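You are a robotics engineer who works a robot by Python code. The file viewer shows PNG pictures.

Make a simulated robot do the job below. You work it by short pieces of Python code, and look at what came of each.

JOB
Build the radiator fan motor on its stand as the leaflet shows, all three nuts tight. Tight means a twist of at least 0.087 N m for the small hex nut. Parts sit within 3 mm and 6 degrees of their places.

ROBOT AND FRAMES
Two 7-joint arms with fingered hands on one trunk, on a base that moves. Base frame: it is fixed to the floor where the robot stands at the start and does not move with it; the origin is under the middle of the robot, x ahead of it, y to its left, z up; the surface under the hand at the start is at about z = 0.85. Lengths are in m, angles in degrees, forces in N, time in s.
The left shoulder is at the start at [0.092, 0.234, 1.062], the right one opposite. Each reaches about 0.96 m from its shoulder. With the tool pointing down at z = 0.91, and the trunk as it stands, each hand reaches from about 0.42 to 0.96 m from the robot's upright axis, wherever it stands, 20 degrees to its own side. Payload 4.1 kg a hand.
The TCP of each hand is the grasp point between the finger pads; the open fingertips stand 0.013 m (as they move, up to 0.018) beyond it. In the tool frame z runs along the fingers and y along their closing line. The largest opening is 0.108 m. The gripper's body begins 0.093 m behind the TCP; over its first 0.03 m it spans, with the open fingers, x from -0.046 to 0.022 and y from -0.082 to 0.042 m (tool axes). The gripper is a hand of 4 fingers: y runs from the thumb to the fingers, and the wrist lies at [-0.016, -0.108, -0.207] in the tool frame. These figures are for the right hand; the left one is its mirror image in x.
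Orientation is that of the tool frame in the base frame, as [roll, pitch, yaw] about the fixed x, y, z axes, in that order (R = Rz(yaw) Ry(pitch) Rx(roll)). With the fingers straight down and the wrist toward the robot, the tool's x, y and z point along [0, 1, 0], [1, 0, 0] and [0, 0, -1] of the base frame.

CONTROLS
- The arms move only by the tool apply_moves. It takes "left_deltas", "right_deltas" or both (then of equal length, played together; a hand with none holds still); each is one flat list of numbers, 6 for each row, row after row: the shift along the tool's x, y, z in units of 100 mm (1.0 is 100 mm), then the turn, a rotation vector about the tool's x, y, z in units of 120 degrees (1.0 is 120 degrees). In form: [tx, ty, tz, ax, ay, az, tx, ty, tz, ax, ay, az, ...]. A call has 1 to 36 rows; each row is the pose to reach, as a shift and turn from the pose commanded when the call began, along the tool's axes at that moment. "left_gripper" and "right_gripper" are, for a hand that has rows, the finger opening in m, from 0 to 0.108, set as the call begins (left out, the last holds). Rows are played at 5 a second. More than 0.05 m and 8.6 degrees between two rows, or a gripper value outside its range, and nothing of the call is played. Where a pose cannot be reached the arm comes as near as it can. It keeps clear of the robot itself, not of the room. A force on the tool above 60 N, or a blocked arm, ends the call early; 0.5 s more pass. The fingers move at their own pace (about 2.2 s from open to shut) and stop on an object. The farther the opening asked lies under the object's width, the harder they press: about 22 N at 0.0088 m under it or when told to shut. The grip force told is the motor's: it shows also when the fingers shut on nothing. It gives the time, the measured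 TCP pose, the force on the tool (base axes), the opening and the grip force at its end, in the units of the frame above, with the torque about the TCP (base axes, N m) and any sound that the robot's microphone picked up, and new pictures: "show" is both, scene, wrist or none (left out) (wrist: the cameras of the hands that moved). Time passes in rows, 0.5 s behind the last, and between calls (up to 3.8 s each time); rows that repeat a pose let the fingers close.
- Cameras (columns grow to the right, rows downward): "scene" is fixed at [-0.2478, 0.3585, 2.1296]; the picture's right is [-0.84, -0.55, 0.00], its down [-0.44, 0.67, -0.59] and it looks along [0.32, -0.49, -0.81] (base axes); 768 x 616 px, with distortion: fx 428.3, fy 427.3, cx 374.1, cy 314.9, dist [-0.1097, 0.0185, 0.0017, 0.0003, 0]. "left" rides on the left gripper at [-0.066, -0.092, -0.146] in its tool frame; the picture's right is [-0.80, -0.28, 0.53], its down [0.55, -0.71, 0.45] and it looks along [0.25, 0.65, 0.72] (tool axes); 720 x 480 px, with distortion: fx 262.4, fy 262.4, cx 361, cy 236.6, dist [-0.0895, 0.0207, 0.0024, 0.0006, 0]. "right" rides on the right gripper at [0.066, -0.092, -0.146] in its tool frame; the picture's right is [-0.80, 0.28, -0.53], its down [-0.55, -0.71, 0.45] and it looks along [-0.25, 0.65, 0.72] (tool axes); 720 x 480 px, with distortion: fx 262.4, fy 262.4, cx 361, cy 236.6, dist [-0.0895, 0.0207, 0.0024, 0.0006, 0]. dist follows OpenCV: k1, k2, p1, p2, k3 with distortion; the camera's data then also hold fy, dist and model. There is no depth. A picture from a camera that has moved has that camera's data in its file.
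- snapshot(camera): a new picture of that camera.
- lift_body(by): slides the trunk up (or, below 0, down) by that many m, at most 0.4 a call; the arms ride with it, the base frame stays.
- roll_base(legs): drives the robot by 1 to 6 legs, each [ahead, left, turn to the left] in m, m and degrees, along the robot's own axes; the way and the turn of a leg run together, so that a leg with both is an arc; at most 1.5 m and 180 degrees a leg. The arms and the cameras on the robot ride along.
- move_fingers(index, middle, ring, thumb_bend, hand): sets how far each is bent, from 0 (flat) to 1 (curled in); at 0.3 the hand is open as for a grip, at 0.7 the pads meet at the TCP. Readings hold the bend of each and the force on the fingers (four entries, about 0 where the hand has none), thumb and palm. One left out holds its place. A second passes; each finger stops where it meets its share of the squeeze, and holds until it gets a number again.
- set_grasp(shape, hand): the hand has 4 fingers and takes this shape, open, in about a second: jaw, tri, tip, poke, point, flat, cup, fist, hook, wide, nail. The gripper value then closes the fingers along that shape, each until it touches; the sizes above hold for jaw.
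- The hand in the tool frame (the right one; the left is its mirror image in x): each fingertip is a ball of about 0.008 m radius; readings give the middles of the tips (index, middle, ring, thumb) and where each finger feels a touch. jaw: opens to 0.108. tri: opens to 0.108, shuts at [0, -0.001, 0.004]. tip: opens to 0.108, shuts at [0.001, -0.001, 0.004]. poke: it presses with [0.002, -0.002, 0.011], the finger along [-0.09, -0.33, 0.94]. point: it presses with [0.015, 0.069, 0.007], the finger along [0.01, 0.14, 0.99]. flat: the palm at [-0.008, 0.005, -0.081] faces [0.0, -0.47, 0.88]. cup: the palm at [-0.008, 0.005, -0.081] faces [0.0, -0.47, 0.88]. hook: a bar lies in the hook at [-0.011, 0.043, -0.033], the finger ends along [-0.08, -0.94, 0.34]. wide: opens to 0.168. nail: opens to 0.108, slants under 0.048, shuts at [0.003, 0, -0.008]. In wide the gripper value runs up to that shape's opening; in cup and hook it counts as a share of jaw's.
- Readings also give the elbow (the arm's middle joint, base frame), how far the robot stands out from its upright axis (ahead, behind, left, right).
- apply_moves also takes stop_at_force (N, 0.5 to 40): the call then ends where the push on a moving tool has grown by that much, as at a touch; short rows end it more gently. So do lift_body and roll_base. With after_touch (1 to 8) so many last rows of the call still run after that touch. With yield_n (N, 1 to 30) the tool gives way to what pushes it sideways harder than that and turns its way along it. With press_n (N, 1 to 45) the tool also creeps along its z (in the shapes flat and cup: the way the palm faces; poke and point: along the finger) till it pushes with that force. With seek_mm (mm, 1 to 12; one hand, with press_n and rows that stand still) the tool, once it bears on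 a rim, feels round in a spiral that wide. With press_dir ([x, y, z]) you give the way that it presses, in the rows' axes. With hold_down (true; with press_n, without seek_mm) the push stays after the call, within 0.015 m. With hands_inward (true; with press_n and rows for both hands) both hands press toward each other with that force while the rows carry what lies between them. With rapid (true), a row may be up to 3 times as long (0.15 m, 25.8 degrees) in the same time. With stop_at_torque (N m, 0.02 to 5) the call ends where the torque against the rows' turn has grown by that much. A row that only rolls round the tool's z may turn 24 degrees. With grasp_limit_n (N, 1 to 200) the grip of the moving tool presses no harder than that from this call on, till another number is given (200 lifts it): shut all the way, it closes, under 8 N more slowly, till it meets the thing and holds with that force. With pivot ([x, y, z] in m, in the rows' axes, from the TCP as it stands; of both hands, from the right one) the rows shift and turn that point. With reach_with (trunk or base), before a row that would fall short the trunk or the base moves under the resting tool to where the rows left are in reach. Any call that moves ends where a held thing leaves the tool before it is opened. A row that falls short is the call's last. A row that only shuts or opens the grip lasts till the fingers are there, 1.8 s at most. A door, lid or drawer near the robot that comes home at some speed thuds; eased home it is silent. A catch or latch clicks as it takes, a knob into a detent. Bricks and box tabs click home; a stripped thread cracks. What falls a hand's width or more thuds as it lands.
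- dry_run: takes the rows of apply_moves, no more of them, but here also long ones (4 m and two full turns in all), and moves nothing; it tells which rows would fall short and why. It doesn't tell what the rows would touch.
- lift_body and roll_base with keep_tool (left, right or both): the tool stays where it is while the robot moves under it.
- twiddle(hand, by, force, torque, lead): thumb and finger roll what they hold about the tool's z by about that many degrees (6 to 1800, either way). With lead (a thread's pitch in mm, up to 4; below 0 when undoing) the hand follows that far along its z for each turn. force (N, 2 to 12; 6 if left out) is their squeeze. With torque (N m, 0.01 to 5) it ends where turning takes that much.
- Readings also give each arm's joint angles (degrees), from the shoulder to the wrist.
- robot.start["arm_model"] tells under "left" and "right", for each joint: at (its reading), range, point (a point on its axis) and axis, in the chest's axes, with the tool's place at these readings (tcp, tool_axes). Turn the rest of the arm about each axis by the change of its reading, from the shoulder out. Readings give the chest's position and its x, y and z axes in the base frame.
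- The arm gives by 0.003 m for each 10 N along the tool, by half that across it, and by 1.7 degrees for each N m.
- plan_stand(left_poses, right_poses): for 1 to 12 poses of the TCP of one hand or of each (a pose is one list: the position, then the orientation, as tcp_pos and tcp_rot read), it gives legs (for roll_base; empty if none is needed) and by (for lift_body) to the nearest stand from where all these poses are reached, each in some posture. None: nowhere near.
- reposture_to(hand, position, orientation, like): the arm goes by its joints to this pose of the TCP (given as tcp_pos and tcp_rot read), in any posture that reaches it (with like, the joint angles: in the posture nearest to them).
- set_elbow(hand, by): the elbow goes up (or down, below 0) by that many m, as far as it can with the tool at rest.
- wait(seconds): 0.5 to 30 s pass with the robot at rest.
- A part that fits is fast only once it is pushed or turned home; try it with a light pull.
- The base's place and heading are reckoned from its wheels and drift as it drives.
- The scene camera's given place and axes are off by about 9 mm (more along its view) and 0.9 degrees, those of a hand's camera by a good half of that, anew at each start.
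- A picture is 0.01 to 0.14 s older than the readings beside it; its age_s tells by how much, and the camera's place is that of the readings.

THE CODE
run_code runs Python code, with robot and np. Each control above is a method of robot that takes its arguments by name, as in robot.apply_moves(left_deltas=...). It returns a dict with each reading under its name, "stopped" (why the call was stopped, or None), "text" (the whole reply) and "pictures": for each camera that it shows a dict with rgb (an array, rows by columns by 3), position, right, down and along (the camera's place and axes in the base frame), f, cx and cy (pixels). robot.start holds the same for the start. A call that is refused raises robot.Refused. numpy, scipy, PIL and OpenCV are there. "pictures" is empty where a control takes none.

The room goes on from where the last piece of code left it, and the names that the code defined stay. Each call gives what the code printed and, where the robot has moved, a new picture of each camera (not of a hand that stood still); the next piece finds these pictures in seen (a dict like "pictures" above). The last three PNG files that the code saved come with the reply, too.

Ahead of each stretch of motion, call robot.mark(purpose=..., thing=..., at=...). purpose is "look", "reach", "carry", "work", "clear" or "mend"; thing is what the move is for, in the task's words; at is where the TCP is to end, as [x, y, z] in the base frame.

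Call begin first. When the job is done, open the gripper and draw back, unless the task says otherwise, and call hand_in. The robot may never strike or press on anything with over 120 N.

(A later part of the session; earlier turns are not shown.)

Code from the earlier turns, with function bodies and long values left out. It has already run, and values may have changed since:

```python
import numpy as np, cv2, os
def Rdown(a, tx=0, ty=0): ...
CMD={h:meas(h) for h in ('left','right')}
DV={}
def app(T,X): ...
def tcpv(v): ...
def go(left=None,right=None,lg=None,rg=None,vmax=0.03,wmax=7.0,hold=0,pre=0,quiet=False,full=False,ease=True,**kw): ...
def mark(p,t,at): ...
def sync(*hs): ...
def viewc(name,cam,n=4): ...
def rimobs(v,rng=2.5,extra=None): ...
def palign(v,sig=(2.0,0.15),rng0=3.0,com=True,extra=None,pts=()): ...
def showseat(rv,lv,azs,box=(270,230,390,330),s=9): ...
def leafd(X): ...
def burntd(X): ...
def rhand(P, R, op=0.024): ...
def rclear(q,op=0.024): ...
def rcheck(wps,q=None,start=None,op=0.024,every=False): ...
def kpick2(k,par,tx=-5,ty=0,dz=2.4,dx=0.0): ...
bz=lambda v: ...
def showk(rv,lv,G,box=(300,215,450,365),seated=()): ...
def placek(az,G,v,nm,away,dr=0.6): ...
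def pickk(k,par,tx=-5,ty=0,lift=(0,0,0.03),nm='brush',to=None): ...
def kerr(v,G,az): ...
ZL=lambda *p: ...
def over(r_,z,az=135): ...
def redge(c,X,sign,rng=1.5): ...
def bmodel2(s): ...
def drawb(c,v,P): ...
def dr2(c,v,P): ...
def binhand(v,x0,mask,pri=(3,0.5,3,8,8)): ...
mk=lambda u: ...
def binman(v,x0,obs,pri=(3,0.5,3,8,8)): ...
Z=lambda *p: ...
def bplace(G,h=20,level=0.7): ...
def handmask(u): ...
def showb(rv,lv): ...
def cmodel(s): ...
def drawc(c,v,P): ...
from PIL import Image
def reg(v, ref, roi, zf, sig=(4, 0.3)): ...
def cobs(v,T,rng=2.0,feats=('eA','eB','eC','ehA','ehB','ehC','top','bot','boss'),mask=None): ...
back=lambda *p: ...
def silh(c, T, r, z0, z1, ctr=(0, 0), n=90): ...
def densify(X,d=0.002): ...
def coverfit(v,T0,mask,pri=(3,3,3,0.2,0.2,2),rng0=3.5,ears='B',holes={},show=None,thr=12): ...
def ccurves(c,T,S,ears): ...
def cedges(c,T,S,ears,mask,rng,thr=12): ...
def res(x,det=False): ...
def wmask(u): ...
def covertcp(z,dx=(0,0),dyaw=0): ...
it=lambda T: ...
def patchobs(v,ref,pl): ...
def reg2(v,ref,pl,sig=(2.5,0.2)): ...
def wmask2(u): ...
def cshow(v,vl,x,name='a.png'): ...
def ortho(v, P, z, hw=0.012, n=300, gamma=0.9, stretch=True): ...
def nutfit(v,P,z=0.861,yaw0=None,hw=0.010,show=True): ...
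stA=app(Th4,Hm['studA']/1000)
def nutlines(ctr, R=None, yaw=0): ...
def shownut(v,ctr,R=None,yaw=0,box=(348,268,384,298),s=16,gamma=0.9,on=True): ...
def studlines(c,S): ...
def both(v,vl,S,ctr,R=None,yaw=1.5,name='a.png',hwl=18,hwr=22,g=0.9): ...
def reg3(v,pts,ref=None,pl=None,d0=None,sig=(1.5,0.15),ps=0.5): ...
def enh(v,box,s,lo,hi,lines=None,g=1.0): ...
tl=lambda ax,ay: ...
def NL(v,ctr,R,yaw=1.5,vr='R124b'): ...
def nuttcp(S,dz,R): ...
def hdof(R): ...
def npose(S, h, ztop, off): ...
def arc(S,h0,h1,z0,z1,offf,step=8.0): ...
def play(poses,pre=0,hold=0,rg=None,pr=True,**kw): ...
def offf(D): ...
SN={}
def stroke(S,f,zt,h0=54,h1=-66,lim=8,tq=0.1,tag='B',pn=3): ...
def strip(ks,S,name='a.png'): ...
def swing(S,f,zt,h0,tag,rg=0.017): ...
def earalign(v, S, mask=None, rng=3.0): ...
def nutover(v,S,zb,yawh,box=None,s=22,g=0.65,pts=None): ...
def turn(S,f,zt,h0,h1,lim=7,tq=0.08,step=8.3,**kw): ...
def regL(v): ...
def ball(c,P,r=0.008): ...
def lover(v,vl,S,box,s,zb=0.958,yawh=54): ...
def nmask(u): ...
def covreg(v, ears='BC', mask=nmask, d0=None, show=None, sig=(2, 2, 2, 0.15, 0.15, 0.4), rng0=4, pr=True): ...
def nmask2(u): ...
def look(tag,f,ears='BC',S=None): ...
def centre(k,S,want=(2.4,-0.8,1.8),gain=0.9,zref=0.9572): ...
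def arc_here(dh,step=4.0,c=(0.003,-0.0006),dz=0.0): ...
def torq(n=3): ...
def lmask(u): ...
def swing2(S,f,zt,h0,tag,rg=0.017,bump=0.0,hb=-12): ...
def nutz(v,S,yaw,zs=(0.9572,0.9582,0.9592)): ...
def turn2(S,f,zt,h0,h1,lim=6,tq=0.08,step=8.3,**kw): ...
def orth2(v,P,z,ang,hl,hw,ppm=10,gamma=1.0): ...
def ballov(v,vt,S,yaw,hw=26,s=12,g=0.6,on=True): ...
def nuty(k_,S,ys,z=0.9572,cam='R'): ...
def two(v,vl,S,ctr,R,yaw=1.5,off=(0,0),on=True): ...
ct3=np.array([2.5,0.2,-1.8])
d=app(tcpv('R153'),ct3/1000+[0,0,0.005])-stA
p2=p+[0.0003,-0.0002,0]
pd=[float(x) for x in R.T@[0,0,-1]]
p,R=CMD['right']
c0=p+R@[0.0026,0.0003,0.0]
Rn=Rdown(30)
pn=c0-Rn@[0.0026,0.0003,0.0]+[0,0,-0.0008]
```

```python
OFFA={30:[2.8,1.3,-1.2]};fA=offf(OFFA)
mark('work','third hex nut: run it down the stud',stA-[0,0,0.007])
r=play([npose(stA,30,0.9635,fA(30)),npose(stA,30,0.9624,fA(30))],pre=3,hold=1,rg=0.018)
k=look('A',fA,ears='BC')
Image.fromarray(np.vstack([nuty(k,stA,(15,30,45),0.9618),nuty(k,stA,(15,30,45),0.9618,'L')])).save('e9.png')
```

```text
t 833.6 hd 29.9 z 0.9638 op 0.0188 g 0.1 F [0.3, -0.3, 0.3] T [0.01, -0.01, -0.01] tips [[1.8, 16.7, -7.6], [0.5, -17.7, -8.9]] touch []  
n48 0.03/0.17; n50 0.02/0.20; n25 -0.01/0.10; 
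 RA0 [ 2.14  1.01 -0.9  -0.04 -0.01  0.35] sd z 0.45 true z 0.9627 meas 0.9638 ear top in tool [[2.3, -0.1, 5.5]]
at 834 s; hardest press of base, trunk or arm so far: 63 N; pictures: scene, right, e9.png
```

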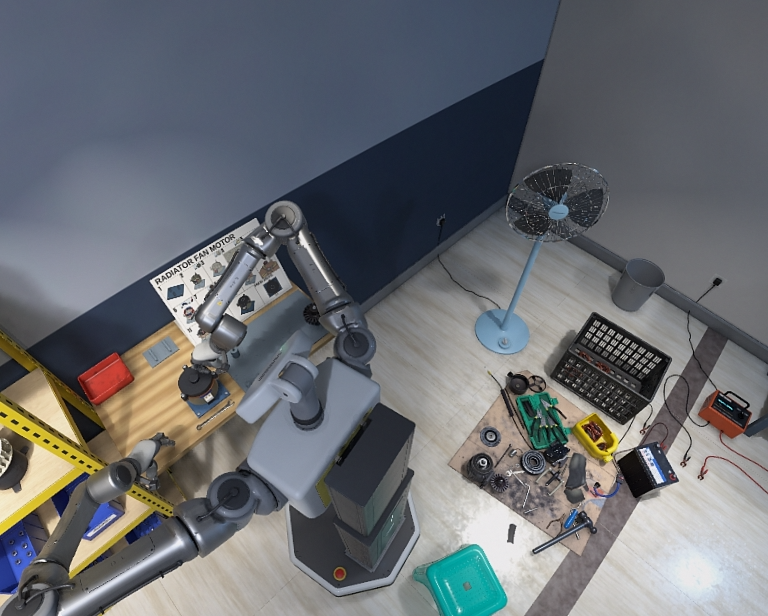

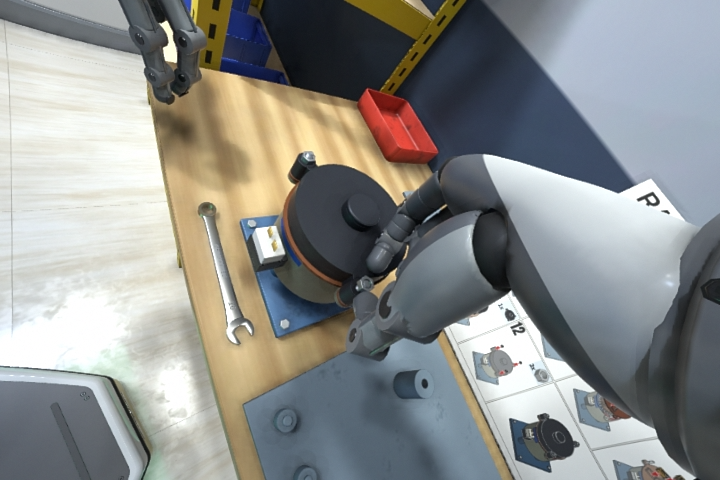

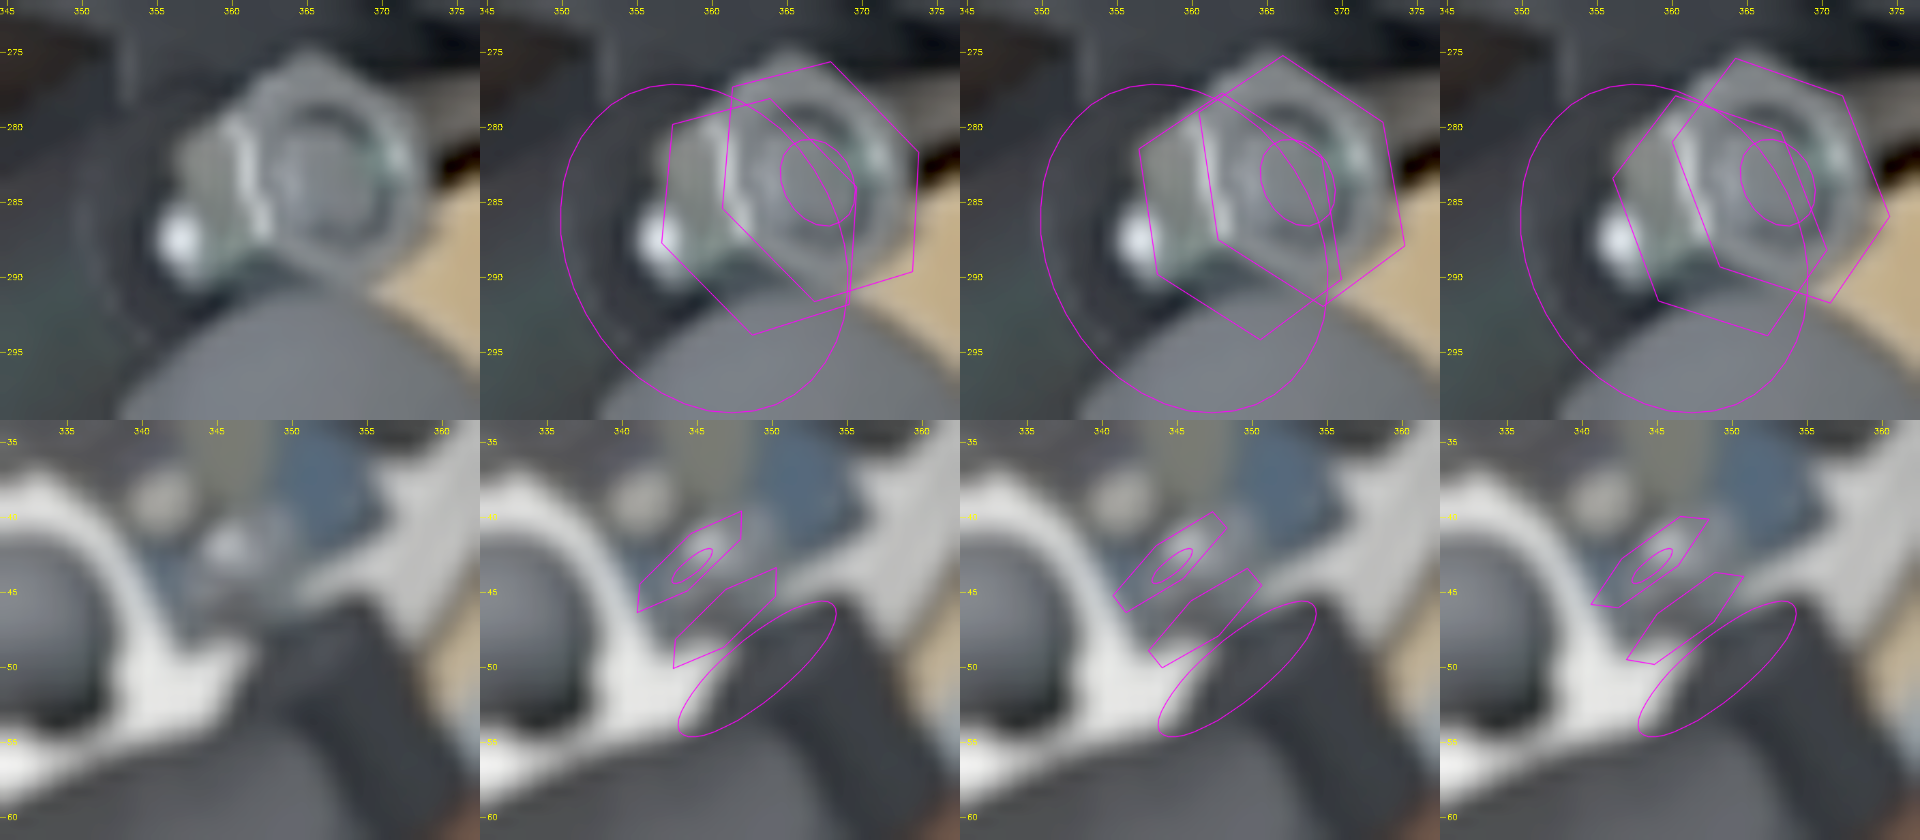

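```python
OFFA={-90:[0.8,0.4,-1.2],30:[2.2,1.1,-1.1]};fA=offf(OFFA)
zt=0.9625
r=turn2(stA,fA,zt,30,-90,lim=6)
k=look('A',fA,ears='BC')
zt-=0.00033
k=swing2(stA,fA,zt,30,'A');covreg('R'+k,ears='BC',d0=DV['R'+k])
r=turn2(stA,fA,zt,30,-90,lim=6)
k=look('A',fA,ears='BC')
zt-=0.00033
k=swing2(stA,fA,zt,30,'A');covreg('R'+k,ears='BC',d0=DV['R'+k])
strip(SN['A'][0::2],stA,'f1.png')
```

```text
t 835.4 hd 29.9 z 0.9649 op 0.0039 g 6.3 F [0.5, -1.2, 1.6] T [0.03, -0.03, 0.0] tips [[3.1, 9.4, -8.5], [2.2, -11.5, -8.9]] touch [[1.2, 5.2, -2.5], [0.0, -5.2, -1.5]]  
t 839.2 hd -90.0 z 0.9647 op 0.0049 g 5.7 F [-1.6, 1.2, 1.1] T [0.0, 0.03, 0.0] tips [[3.1, 9.4, -8.5], [2.6, -9.9, -9.0]] touch [[2.7, 5.7, -0.6], [2.0, -5.7, -0.2]]  
n105 0.07/0.28; n24 0.09/0.30; n49 -0.10/0.30; 
 RA1 [ 0.23  1.02 -0.92 -0.14  0.27  0.13] sd z 0.16 true z 0.9628 meas 0.9647 ear top in tool [[3.0, -0.2, 5.6]]
t 844.1 hd 30.1 z 0.9630 op 0.0175 g 0.0 F [-0.1, -1.6, -0.2] T [0.0, -0.03, -0.02] tips [[1.9, 16.2, -8.0], [0.9, -16.5, -9.2]] touch []  
n48 0.03/0.17; n50 0.00/0.21; n24 -0.01/0.06; 
 RA2 [ 2.54  0.84 -2.01 -0.08 -0.01  0.44] sd z 0.45 true z 0.9613 meas 0.9630 ear top in tool [[2.8, -0.9, 4.1]]
t 845.6 hd 29.8 z 0.9633 op 0.0043 g 5.0 F [0.11, -0.36, 1.05] T [0.0, 0.03, -0.01] tips [[3.2, 9.0, -7.3], [1.4, -11.8, -8.8]] touch [[0.8, 5.3, -2.3], [2.4, -4.9, -2.1]]  
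t 849.5 hd -90.0 z 0.9649 op 0.0028 g 5.5 F [-1.2, -1.4, 1.5] T [-0.01, 0.02, 0.03] tips [[3.0, 8.8, -6.5], [1.5, -10.1, -8.9]] touch [[1.6, 5.2, -1.1], [1.8, -5.5, -1.7]]  
n107 0.04/0.30; n22 0.06/0.31; n47 -0.00/0.28; 
 RA3 [ 0.78  1.05 -0.38 -0.12  0.22  0.31] sd z 0.16 true z 0.9630 meas 0.9649 ear top in tool [[2.4, -0.2, 5.8]]
t 854.7 hd 29.9 z 0.9634 op 0.0176 g 0.0 F [0.0, -1.3, 0.0] T [-0.02, 0.0, -0.02] tips [[2.2, 17.3, -6.5], [1.0, -16.9, -9.3]] touch []  
n47 0.04/0.18; n50 0.02/0.18; n24 -0.03/0.12; 
 RA4 [ 2.77  1.7  -1.02 -0.09 -0.05  0.42] sd z 0.46 true z 0.9619 meas 0.9634 ear top in tool [[2.2, -1.6, 4.7]]
at 855 s; hardest press of base, trunk or arm so far: 63 N; pictures: scene, f1.png
```

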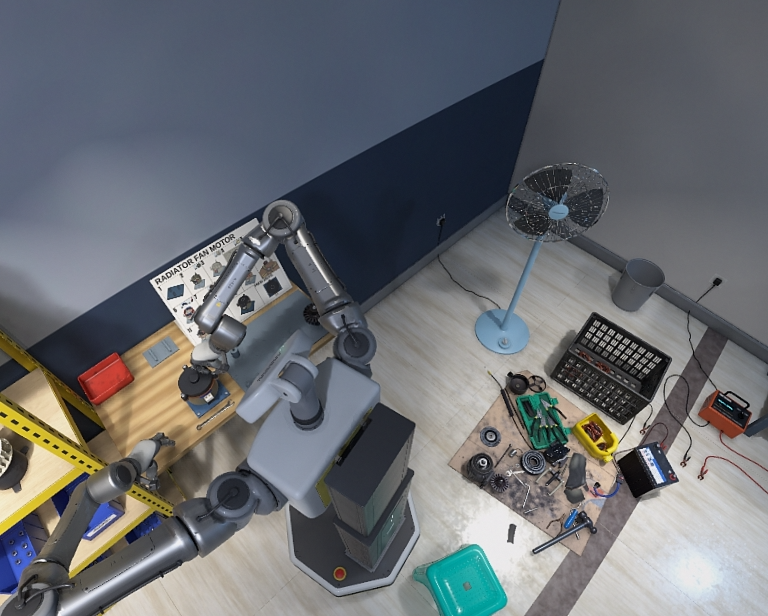

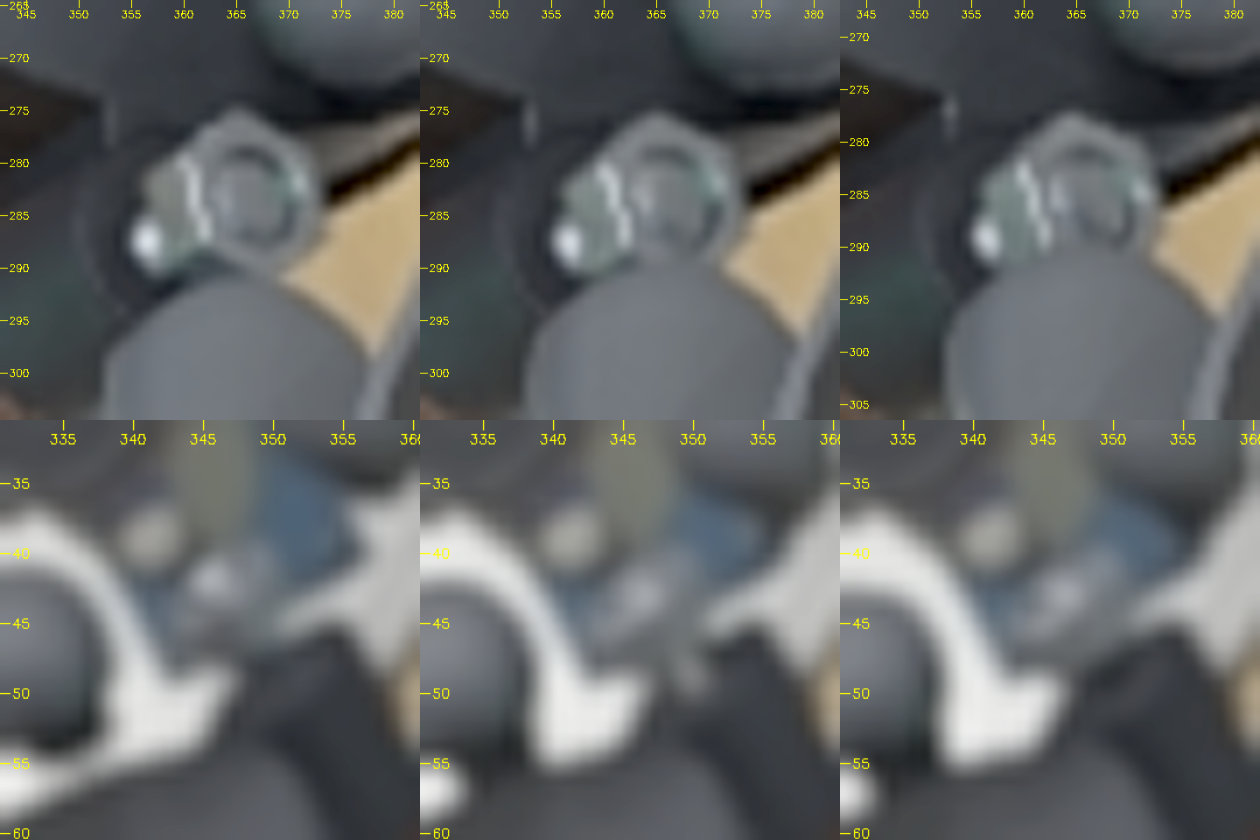

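```python
OFFA={-90:[0.5,1.0,-1.1],30:[2.5,1.2,-1.4]};fA=offf(OFFA)
for i in range(5):
    r=turn2(stA,fA,zt,30,-90,lim=6)
    if r['stopped']: break
    zt-=0.00033
    k=swing2(stA,fA,zt,30,'A');covreg('R'+k,ears='BC',d0=DV['R'+k])
print(zt)
strip(SN['A'][-4:],stA,'f2.png')
```

```text
t 856.4 hd 29.8 z 0.9641 op 0.0019 g 5.8 F [-0.7, -0.2, 2.1] T [-0.01, 0.04, 0.0] tips [[3.3, 8.8, -6.9], [2.3, -11.3, -9.3]] touch [[-0.4, 4.4, -0.3], [0.6, -4.7, -0.2]]  
t 860.3 hd -90.1 z 0.9650 op 0.0028 g 6.1 F [-0.9, 0.3, 2.5] T [-0.02, -0.02, -0.02] tips [[3.3, 8.8, -6.9], [2.3, -11.3, -9.3]] touch [[1.5, 5.1, -0.9], [1.3, -4.6, -1.4]]  
t 865.4 hd 30.1 z 0.9631 op 0.0177 g 0.0 F [0.4, -0.4, -0.1] T [-0.03, 0.01, 0.02] tips [[2.3, 17.1, -7.9], [0.5, -17.0, -9.8]] touch []  
n47 0.03/0.14; n50 0.04/0.24; n23 -0.01/0.08; 
 RA5 [ 2.12  1.97 -1.72 -0.04  0.01  0.21] sd z 0.45 true z 0.9612 meas 0.9631 ear top in tool [[1.6, -0.8, 4.0]]
t 867.1 hd 30.0 z 0.9646 op 0.0011 g 6.4 F [-0.25, -0.31, 1.38] T [0.01, 0.03, 0.01] tips [[2.6, 9.6, -7.4], [1.5, -8.9, -6.8]] touch [[-0.2, 5.9, 0.2], [1.5, -4.3, -1.5]]  
t 870.8 hd -89.9 z 0.9636 op 0.0018 g 6.0 F [0.9, 0.1, 2.3] T [-0.03, -0.02, 0.02] tips [[2.6, 9.6, -7.4], [1.9, -10.2, -9.1]] touch [[0.4, 6.3, -1.3], [1.0, -5.2, -0.5]]  
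t 875.7 hd 30.0 z 0.9637 op 0.0161 g 0.1 F [0.4, 0.4, 0.4] T [-0.02, 0.0, -0.03] tips [[2.1, 16.7, -6.1], [1.1, -16.8, -9.0]] touch []  
n48 0.03/0.16; n50 0.02/0.24; n24 -0.01/0.07; 
 RA6 [ 2.47  1.13 -0.42 -0.06 -0.04  0.41] sd z 0.45 true z 0.9622 meas 0.9637 ear top in tool [[2.5, -0.7, 5.0]]
t 877.0 hd 29.8 z 0.9639 op 0.0021 g 3.0 F [-0.1, 0.0, 0.79] T [-0.03, -0.02, 0.02] tips [[2.8, 9.7, -6.9], [2.0, -9.9, -8.3]] touch [[0.1, 4.7, 0.1], [2.0, -4.1, -1.1]]  
t 880.9 hd -90.2 z 0.9641 op 0.0024 g 6.3 F [-1.9, 0.0, 1.5] T [-0.02, -0.01, 0.02] tips [[2.8, 9.7, -6.9], [2.0, -9.9, -8.3]] touch [[0.7, 5.4, -1.0], [0.5, -4.7, -1.8]]  
t 885.9 hd 30.2 z 0.9635 op 0.0166 g 0.1 F [0.2, -0.9, -0.4] T [0.01, 0.01, 0.01] tips [[2.0, 17.0, -7.5], [1.7, -16.6, -9.1]] touch []  
n47 0.05/0.17; n50 0.04/0.23; n25 -0.06/0.15; 
 RA7 [ 2.97  1.37 -0.41 -0.12 -0.13  0.72] sd z 0.46 true z 0.9618 meas 0.9635 ear top in tool [[2.5, -1.3, 4.6]]
t 887.6 hd 30.1 z 0.9637 op 0.0025 g 6.2 F [-0.46, -0.62, 1.28] T [0.02, 0.01, -0.04] tips [[3.3, 9.5, -6.7], [2.1, -10.4, -8.0]] touch [[0.9, 5.3, -1.6], [1.4, -4.7, 0.0]]  
t 891.4 hd -90.2 z 0.9640 op 0.0018 g 5.8 F [-1.2, -0.9, 5.8] T [0.0, -0.02, 0.03] tips [[3.3, 9.5, -6.7], [1.7, -10.2, -8.9]] touch [[0.9, 4.9, -0.3], [0.9, -5.4, -0.3]]  
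t 896.9 hd 30.1 z 0.9622 op 0.0155 g 0.1 F [0.6, -0.6, -0.8] T [-0.01, -0.03, 0.0] tips [[1.6, 17.3, -7.4], [0.9, -17.0, -7.7]] touch []  
n49 0.01/0.25; n50 0.02/0.18; n24 -0.02/0.09; 
 RA8 [ 2.93  0.8  -0.74 -0.08 -0.07  0.51] sd z 0.45 true z 0.9612 meas 0.9622 ear top in tool [[3.0, -0.9, 4.0]]
t 898.4 hd 30.0 z 0.9628 op 0.0009 g 6.0 F [-0.61, -0.44, 1.41] T [-0.02, 0.01, 0.0] tips [[2.9, 9.8, -7.4], [1.8, -9.4, -7.9]] touch [[0.3, 6.4, -0.1], [-0.1, -4.2, -1.1]]  
t 902.3 hd -90.2 z 0.9635 op 0.0004 g 5.5 F [-2.2, 0.7, 1.6] T [-0.01, 0.04, 0.03] tips [[2.9, 9.8, -7.4], [1.8, -9.4, -7.9]] touch [[-0.1, 5.9, -0.1], [1.5, -4.4, -0.2]]  
t 907.4 hd 30.1 z 0.9618 op 0.0183 g 0.1 F [0.2, 0.5, -0.8] T [0.0, -0.03, -0.01] tips [[1.3, 17.3, -7.8], [0.7, -17.4, -8.4]] touch []  
n49 0.02/0.24; n50 0.02/0.17; n24 -0.03/0.12; 
 RA9 [ 3.22  1.05 -1.05 -0.07 -0.05  0.45] sd z 0.44 true z 0.9605 meas 0.9618 ear top in tool [[2.9, -1.3, 3.3]]
0.9601899999999997
at 907 s; hardest press of base, trunk or arm so far: 63 N; pictures: scene, f2.png
```

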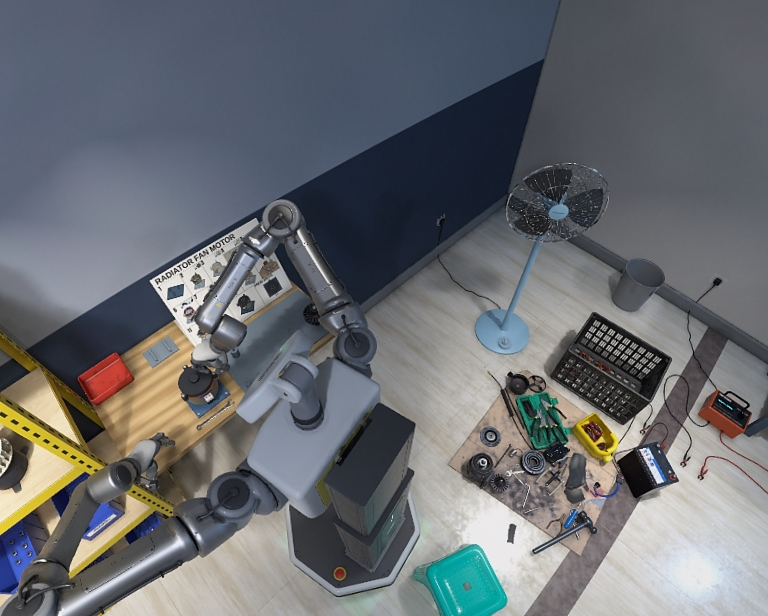

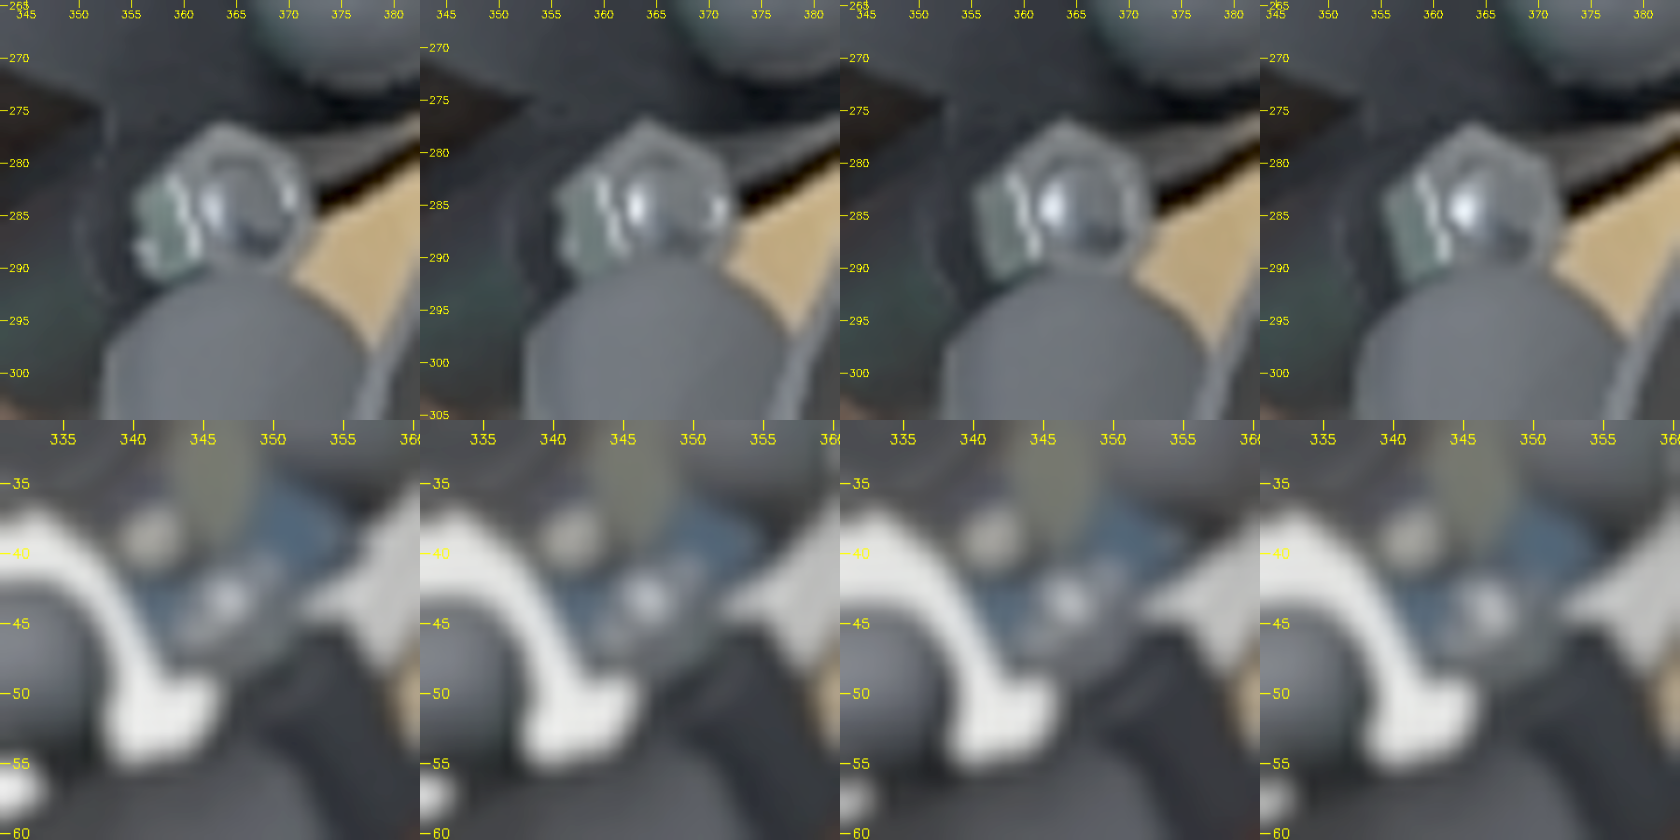

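```python
OFFA={-90:[0.3,1.0,-0.9],30:[2.9,1.1,-0.8]};fA=offf(OFFA)
for i in range(5):
    r=turn2(stA,fA,zt,30,-90,lim=6)
    if r['stopped']: break
    zt=max(zt-0.00033,0.9586)
    k=swing2(stA,fA,zt,30,'A');covreg('R'+k,ears='BC',d0=DV['R'+k])
print(zt)
strip(SN['A'][-4:],stA,'f3.png')
```

```text
t 909.1 hd 30.1 z 0.9618 op 0.0046 g 6.1 F [0.6, -1.7, 2.0] T [-0.01, -0.01, -0.04] tips [[3.4, 9.0, -7.0], [2.6, -10.8, -8.9]] touch [[1.2, 5.7, 0.0], [1.0, -4.5, -1.3]]  
t 912.9 hd -90.2 z 0.9621 op 0.0031 g 5.7 F [-1.1, -1.5, 2.0] T [-0.01, -0.03, 0.0] tips [[3.4, 9.0, -7.0], [2.4, -9.9, -8.6]] touch [[1.1, 5.2, -1.4], [2.6, -4.9, -0.7]]  
t 918.0 hd 29.9 z 0.9615 op 0.0168 g 0.1 F [-0.2, -0.1, -0.2] T [0.02, -0.01, 0.03] tips [[2.2, 15.7, -6.6], [0.9, -17.1, -8.8]] touch []  
n47 0.05/0.17; n50 0.05/0.20; n23 -0.05/0.14; 
 RA10 [ 2.78  2.34 -0.58 -0.03 -0.03  0.21] sd z 0.45 true z 0.9601 meas 0.9615 ear top in tool [[1.3, -1.3, 2.9]]
t 919.5 hd 29.9 z 0.9624 op 0.0014 g 5.0 F [-0.18, -0.18, 1.51] T [0.01, 0.0, 0.01] tips [[3.4, 9.0, -6.6], [1.6, -10.7, -7.6]] touch [[-1.6, 5.2, 0.4], [0.2, -5.7, -0.7]]  
t 923.5 hd -90.2 z 0.9614 op 0.0027 g 5.8 F [-3.3, -2.7, 4.8] T [-0.02, 0.05, 0.01] tips [[3.4, 9.0, -6.6], [3.0, -9.6, -9.2]] touch [[0.9, 5.2, -0.7], [1.2, -5.3, -0.4]]  
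t 929.3 hd 30.0 z 0.9612 op 0.0171 g 0.0 F [-0.7, 0.1, -0.3] T [0.01, -0.01, 0.02] tips [[3.0, 17.2, -7.7], [0.8, -16.7, -7.9]] touch []  
n47 0.02/0.15; n50 0.00/0.26; n23 0.00/0.11; 
 RA11 [ 2.53  1.32 -0.78 -0.07 -0.02  0.67] sd z 0.45 true z 0.9596 meas 0.9612 ear top in tool [[2.0, -0.6, 2.4]]
t 931.0 hd 30.1 z 0.9610 op 0.0031 g 2.7 F [-0.28, -0.26, 0.5] T [-0.05, -0.01, 0.0] tips [[3.4, 9.3, -7.3], [2.2, -9.6, -9.0]] touch [[-0.7, 5.2, -1.2], [0.3, -4.6, -0.9]]  
t 934.7 hd -90.1 z 0.9623 op 0.0010 g 6.3 F [-1.3, -0.9, 2.6] T [0.01, 0.0, 0.01] tips [[3.4, 9.3, -7.3], [1.8, -10.0, -7.8]] touch [[-0.3, 5.4, -0.1], [0.8, -4.7, -0.5]]  
t 939.9 hd 30.0 z 0.9608 op 0.0174 g 0.1 F [0.0, -0.8, 0.6] T [0.0, -0.02, 0.04] tips [[1.8, 17.1, -8.2], [0.8, -17.4, -7.9]] touch []  
n47 0.02/0.15; n49 -0.01/0.20; n24 -0.01/0.10; 
 RA12 [ 2.64  1.35 -0.6  -0.07 -0.04  0.64] sd z 0.44 true z 0.9594 meas 0.9608 ear top in tool [[2.1, -0.7, 2.2]]
t 941.6 hd 29.9 z 0.9630 op 0.0014 g 6.1 F [-0.16, -0.63, 1.46] T [0.03, 0.05, -0.04] tips [[3.8, 9.6, -6.8], [0.9, -10.1, -7.2]] touch [[-0.7, 5.6, 0.2], [0.7, -4.5, -0.5]]  
t 945.3 hd -90.2 z 0.9620 op 0.0024 g 6.5 F [-1.2, -1.3, 1.5] T [-0.01, -0.01, -0.01] tips [[2.9, 9.4, -7.0], [2.4, -10.4, -8.6]] touch [[0.7, 6.3, -0.8], [0.6, -4.9, -0.9]]  
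t 950.1 hd 30.0 z 0.9596 op 0.0164 g 0.0 F [0.4, 0.0, 0.1] T [-0.02, 0.01, 0.04] tips [[1.8, 16.5, -7.0], [1.4, -17.1, -9.1]] touch []  
n47 0.02/0.14; n49 0.04/0.21; n23 -0.02/0.10; 
 RA13 [ 1.79  1.5  -0.03 -0.06 -0.08  0.53] sd z 0.45 true z 0.9596 meas 0.9596 ear top in tool [[1.5, -0.0, 2.4]]
t 951.4 hd 29.9 z 0.9595 op 0.0029 g 3.3 F [-0.07, 0.0, 0.31] T [-0.01, -0.01, 0.01] tips [[2.8, 9.4, -6.6], [2.6, -9.9, -8.9]] touch [[-2.0, 5.9, -1.1], [-1.0, -3.9, -1.2]]  
t 955.3 hd -90.3 z 0.9608 op 0.0008 g 5.9 F [-1.9, 0.9, 1.9] T [0.0, -0.03, 0.05] tips [[2.5, 8.7, -7.2], [1.7, -9.8, -8.9]] touch [[0.3, 6.1, 0.3], [0.5, -5.5, -1.2]]  
t 960.2 hd 30.0 z 0.9603 op 0.0161 g 0.2 F [-0.5, -1.0, 0.0] T [0.0, -0.01, -0.02] tips [[2.9, 16.9, -6.9], [1.3, -17.4, -8.3]] touch []  
n47 0.03/0.10; n50 0.05/0.27; n24 -0.03/0.11; 
 RA14 [ 2.1   1.28 -0.56 -0.06 -0.07  0.58] sd z 0.45 true z 0.9588 meas 0.9603 ear top in tool [[1.9, -0.2, 1.6]]
0.9586
at 961 s; hardest press of base, trunk or arm so far: 63 N; pictures: scene, f3.png
```

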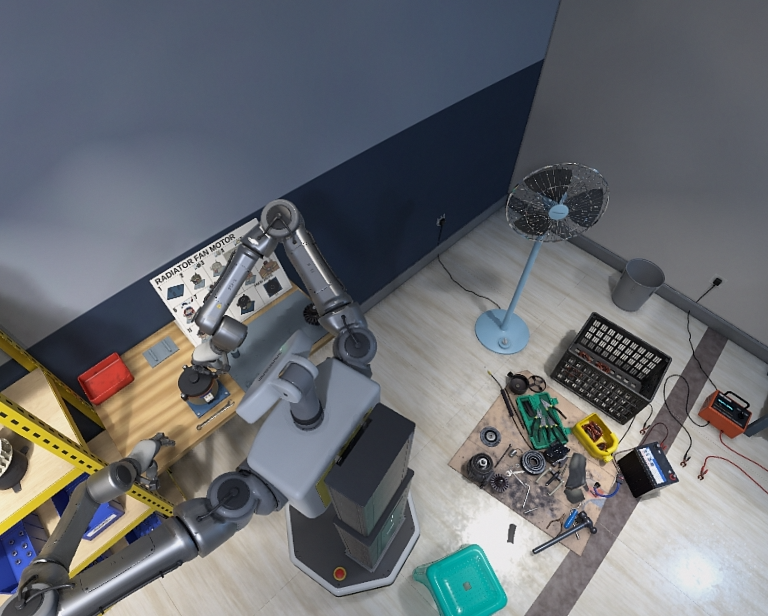

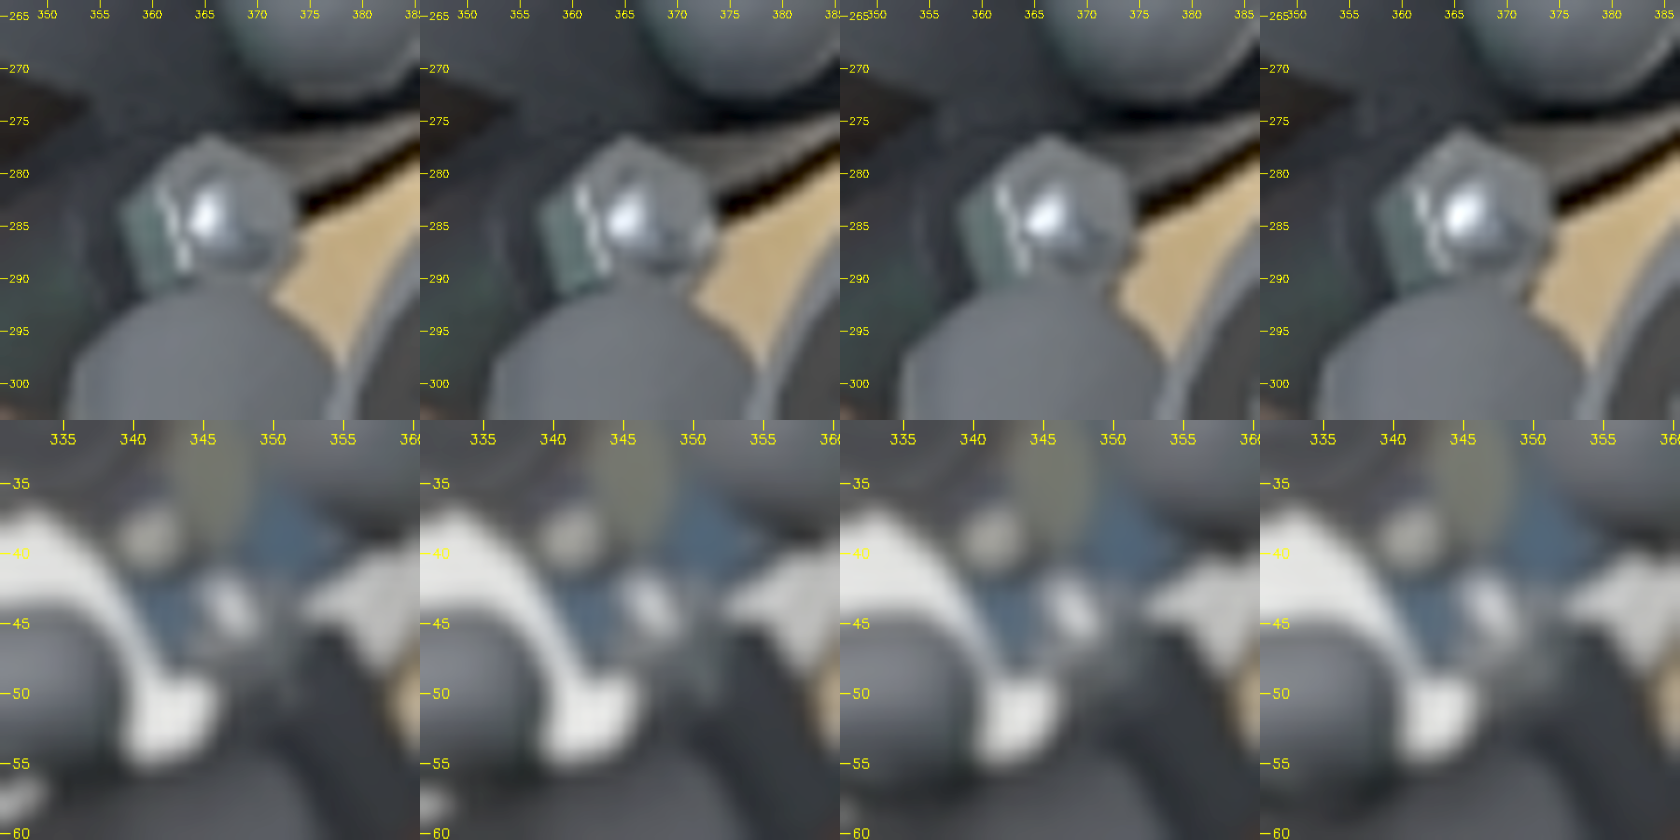

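```python
OFFA={-90:[0.2,1.0,-0.9],30:[2.4,1.3,-0.6]};fA=offf(OFFA)
r=turn2(stA,fA,0.9585,30,-90,lim=6)
r=play([npose(stA,-90,0.959,fA(-90))],pre=1,hold=1,rg=0.019)
k=look('A',fA,ears='BC')
Image.fromarray(np.vstack([nuty('A14',stA,(20,32,44),0.9578),nuty(k,stA,(20,32,44),0.9575)])).save('f4.png')
```

```text
t 962.0 hd 30.0 z 0.9625 op 0.0001 g 5.5 F [0.0, -1.9, 4.7] T [0.0, 0.03, 0.0] tips [[3.7, 8.6, -6.5], [1.6, -8.2, -7.4]] touch [[0.1, 5.5, 0.0], [1.7, -5.0, -0.5]]  
t 965.9 hd -89.9 z 0.9605 op 0.0001 g 6.0 F [-1.9, 0.3, 5.0] T [0.01, 0.0, -0.02] tips [[3.8, 8.3, -6.3], [1.6, -9.2, -7.7]] touch [[4.2, 5.0, 0.0], [0.3, -5.9, 0.7]]  
t 968.1 hd -89.8 z 0.9612 op 0.0182 g 0.2 F [-0.6, -0.2, 0.5] T [0.04, -0.04, -0.02] tips [[2.6, 18.4, -6.9], [0.7, -18.1, -8.0]] touch []  
n104 0.05/0.32; n19 0.10/0.10; n20 -0.09/0.14; n49 -0.08/0.32; 
 RA15 [ 1.23  1.41 -0.62 -0.31  0.3   0.84] sd z 0.15 true z 0.9593 meas 0.9612 ear top in tool [[1.4, -0.4, 2.1]]
at 968 s; hardest press of base, trunk or arm so far: 63 N; pictures: scene, right, f4.png
```

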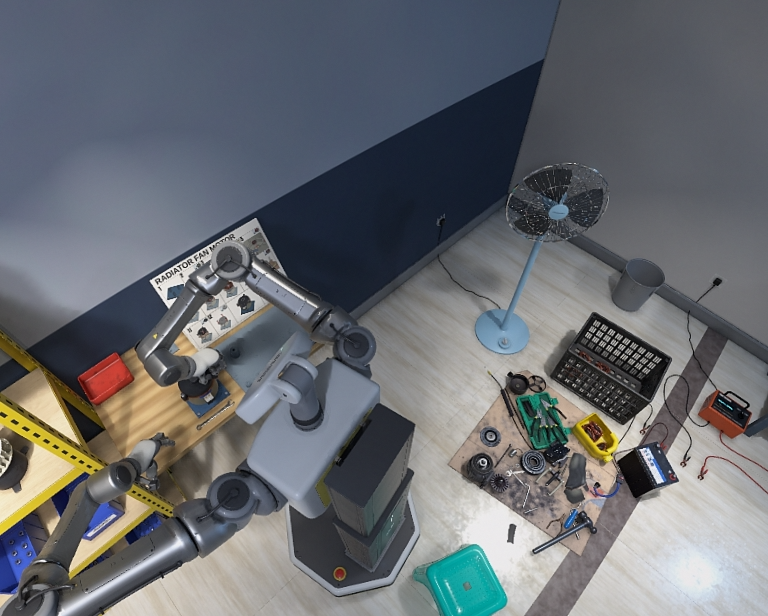

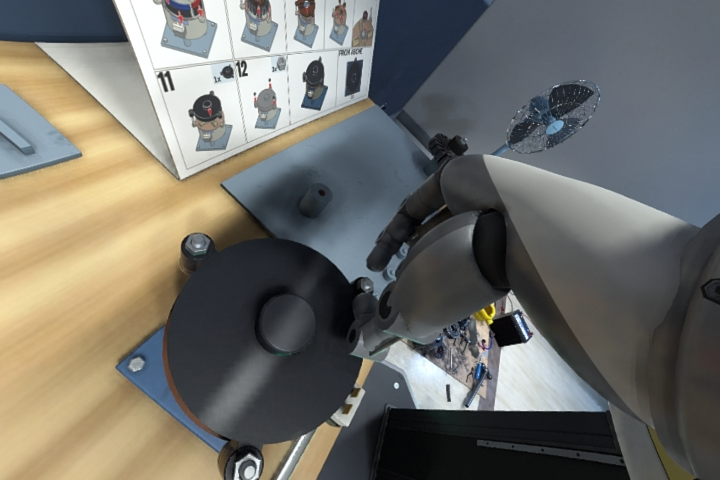

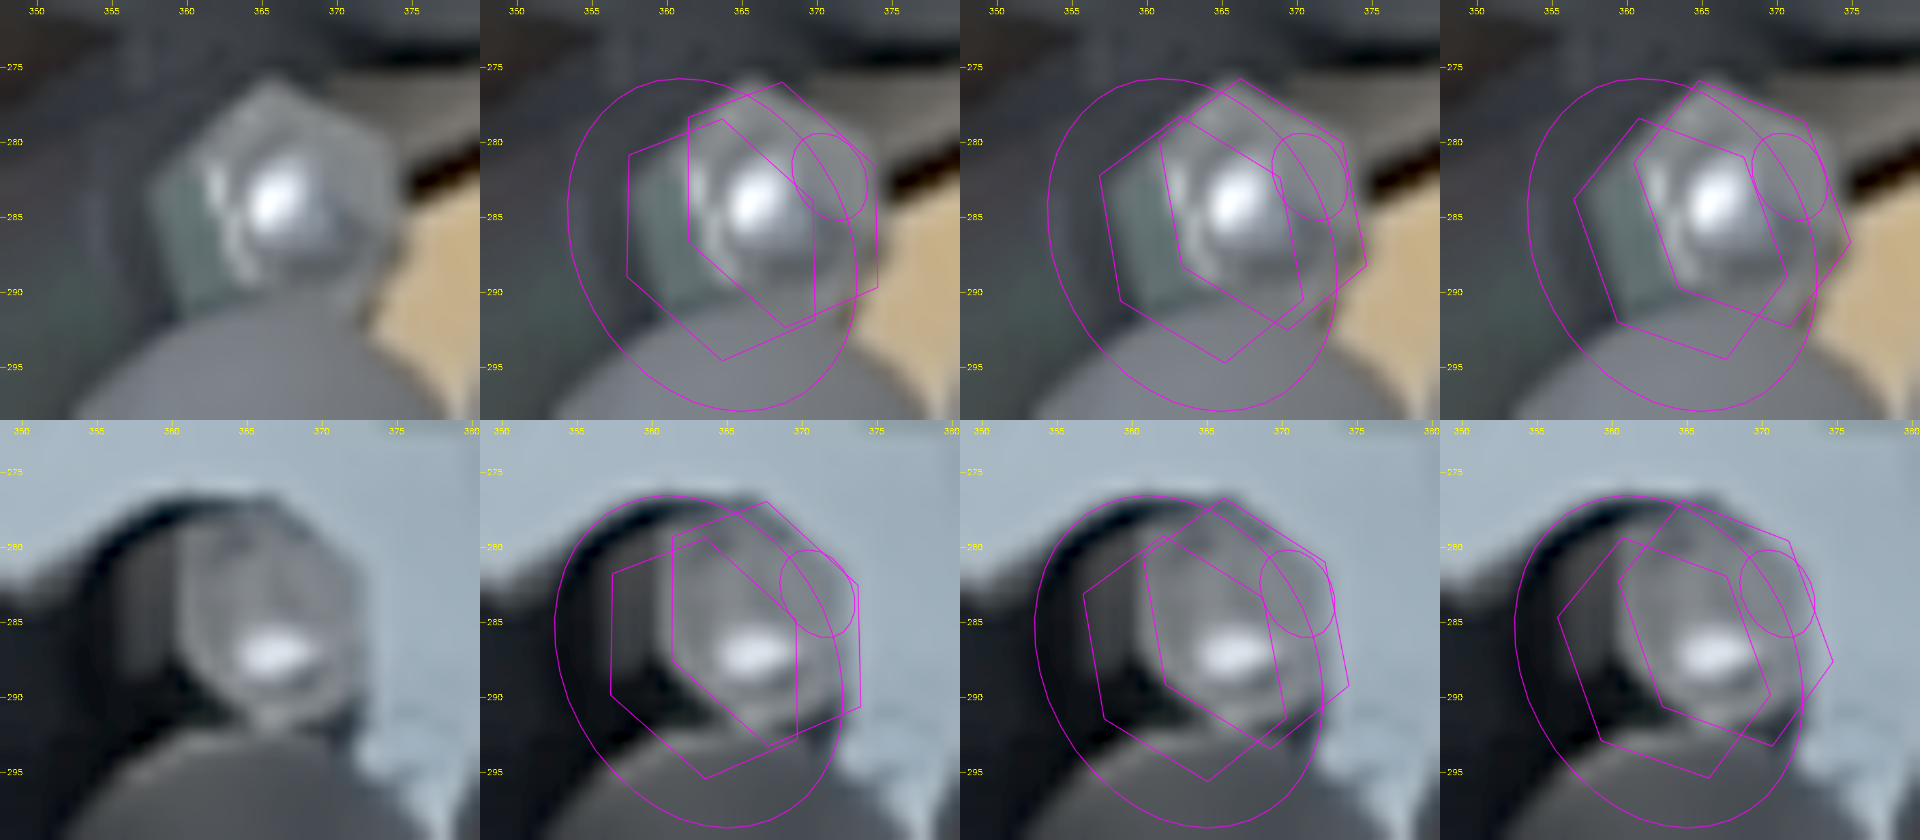

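```python
OFFA={-90:[0.8,1.2,-0.7],30:[2.4,1.3,-0.6]};fA=offf(OFFA)
play(arc(stA,-90,-39,0.959,0.9584,fA,step=8.3))
r=turn2(stA,fA,0.9583,-39,-79,lim=6)
r=play([npose(stA,-79,0.959,fA(-79))],pre=1,hold=1,rg=0.019)
k=look('A',fA,ears='BC')
Image.fromarray(np.vstack([nuty('A15',stA,(1,21,41),0.9575),nuty(k,stA,(1,21,41),0.9574)])).save('f5.png')
```

```text
t 970.0 hd -38.8 z 0.9601 op 0.0181 g 0.1 F [-0.6, 0.2, -0.4] T [0.0, 0.02, 0.01] tips [[1.4, 17.8, -7.1], [1.0, -17.8, -9.5]] touch []  
t 971.7 hd -38.9 z 0.9597 op 0.0011 g 5.7 F [-1.1, 0.6, 2.1] T [-0.03, -0.02, 0.0] tips [[3.9, 9.1, -6.9], [2.5, -11.0, -7.6]] touch [[0.9, 5.2, -1.1], [-0.3, -5.4, -0.7]]  
t 973.2 hd -78.7 z 0.9623 op 0.0022 g 5.6 F [-2.7, 0.5, 6.3] T [0.04, -0.01, 0.02] tips [[2.6, 9.1, -7.5], [2.5, -11.0, -7.6]] touch [[3.1, 5.2, -1.2], [2.3, -5.9, 0.0]]  
t 975.9 hd -78.9 z 0.9598 op 0.0195 g 0.0 F [0.5, 0.1, -0.4] T [0.02, 0.01, 0.03] tips [[1.7, 18.3, -6.4], [1.4, -18.2, -9.5]] touch []  
n114 0.19/0.29; n14 0.40/0.42; n53 -0.12/0.22; n42 -0.20/0.29; 
 RA16 [ 1.23  0.59 -1.28 -0.21  0.29  0.78] sd z 0.16 true z 0.9584 meas 0.9598 ear top in tool [[2.3, -1.4, 1.2]]
at 976 s; hardest press of base, trunk or arm so far: 63 N; pictures: scene, right, f5.png
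```

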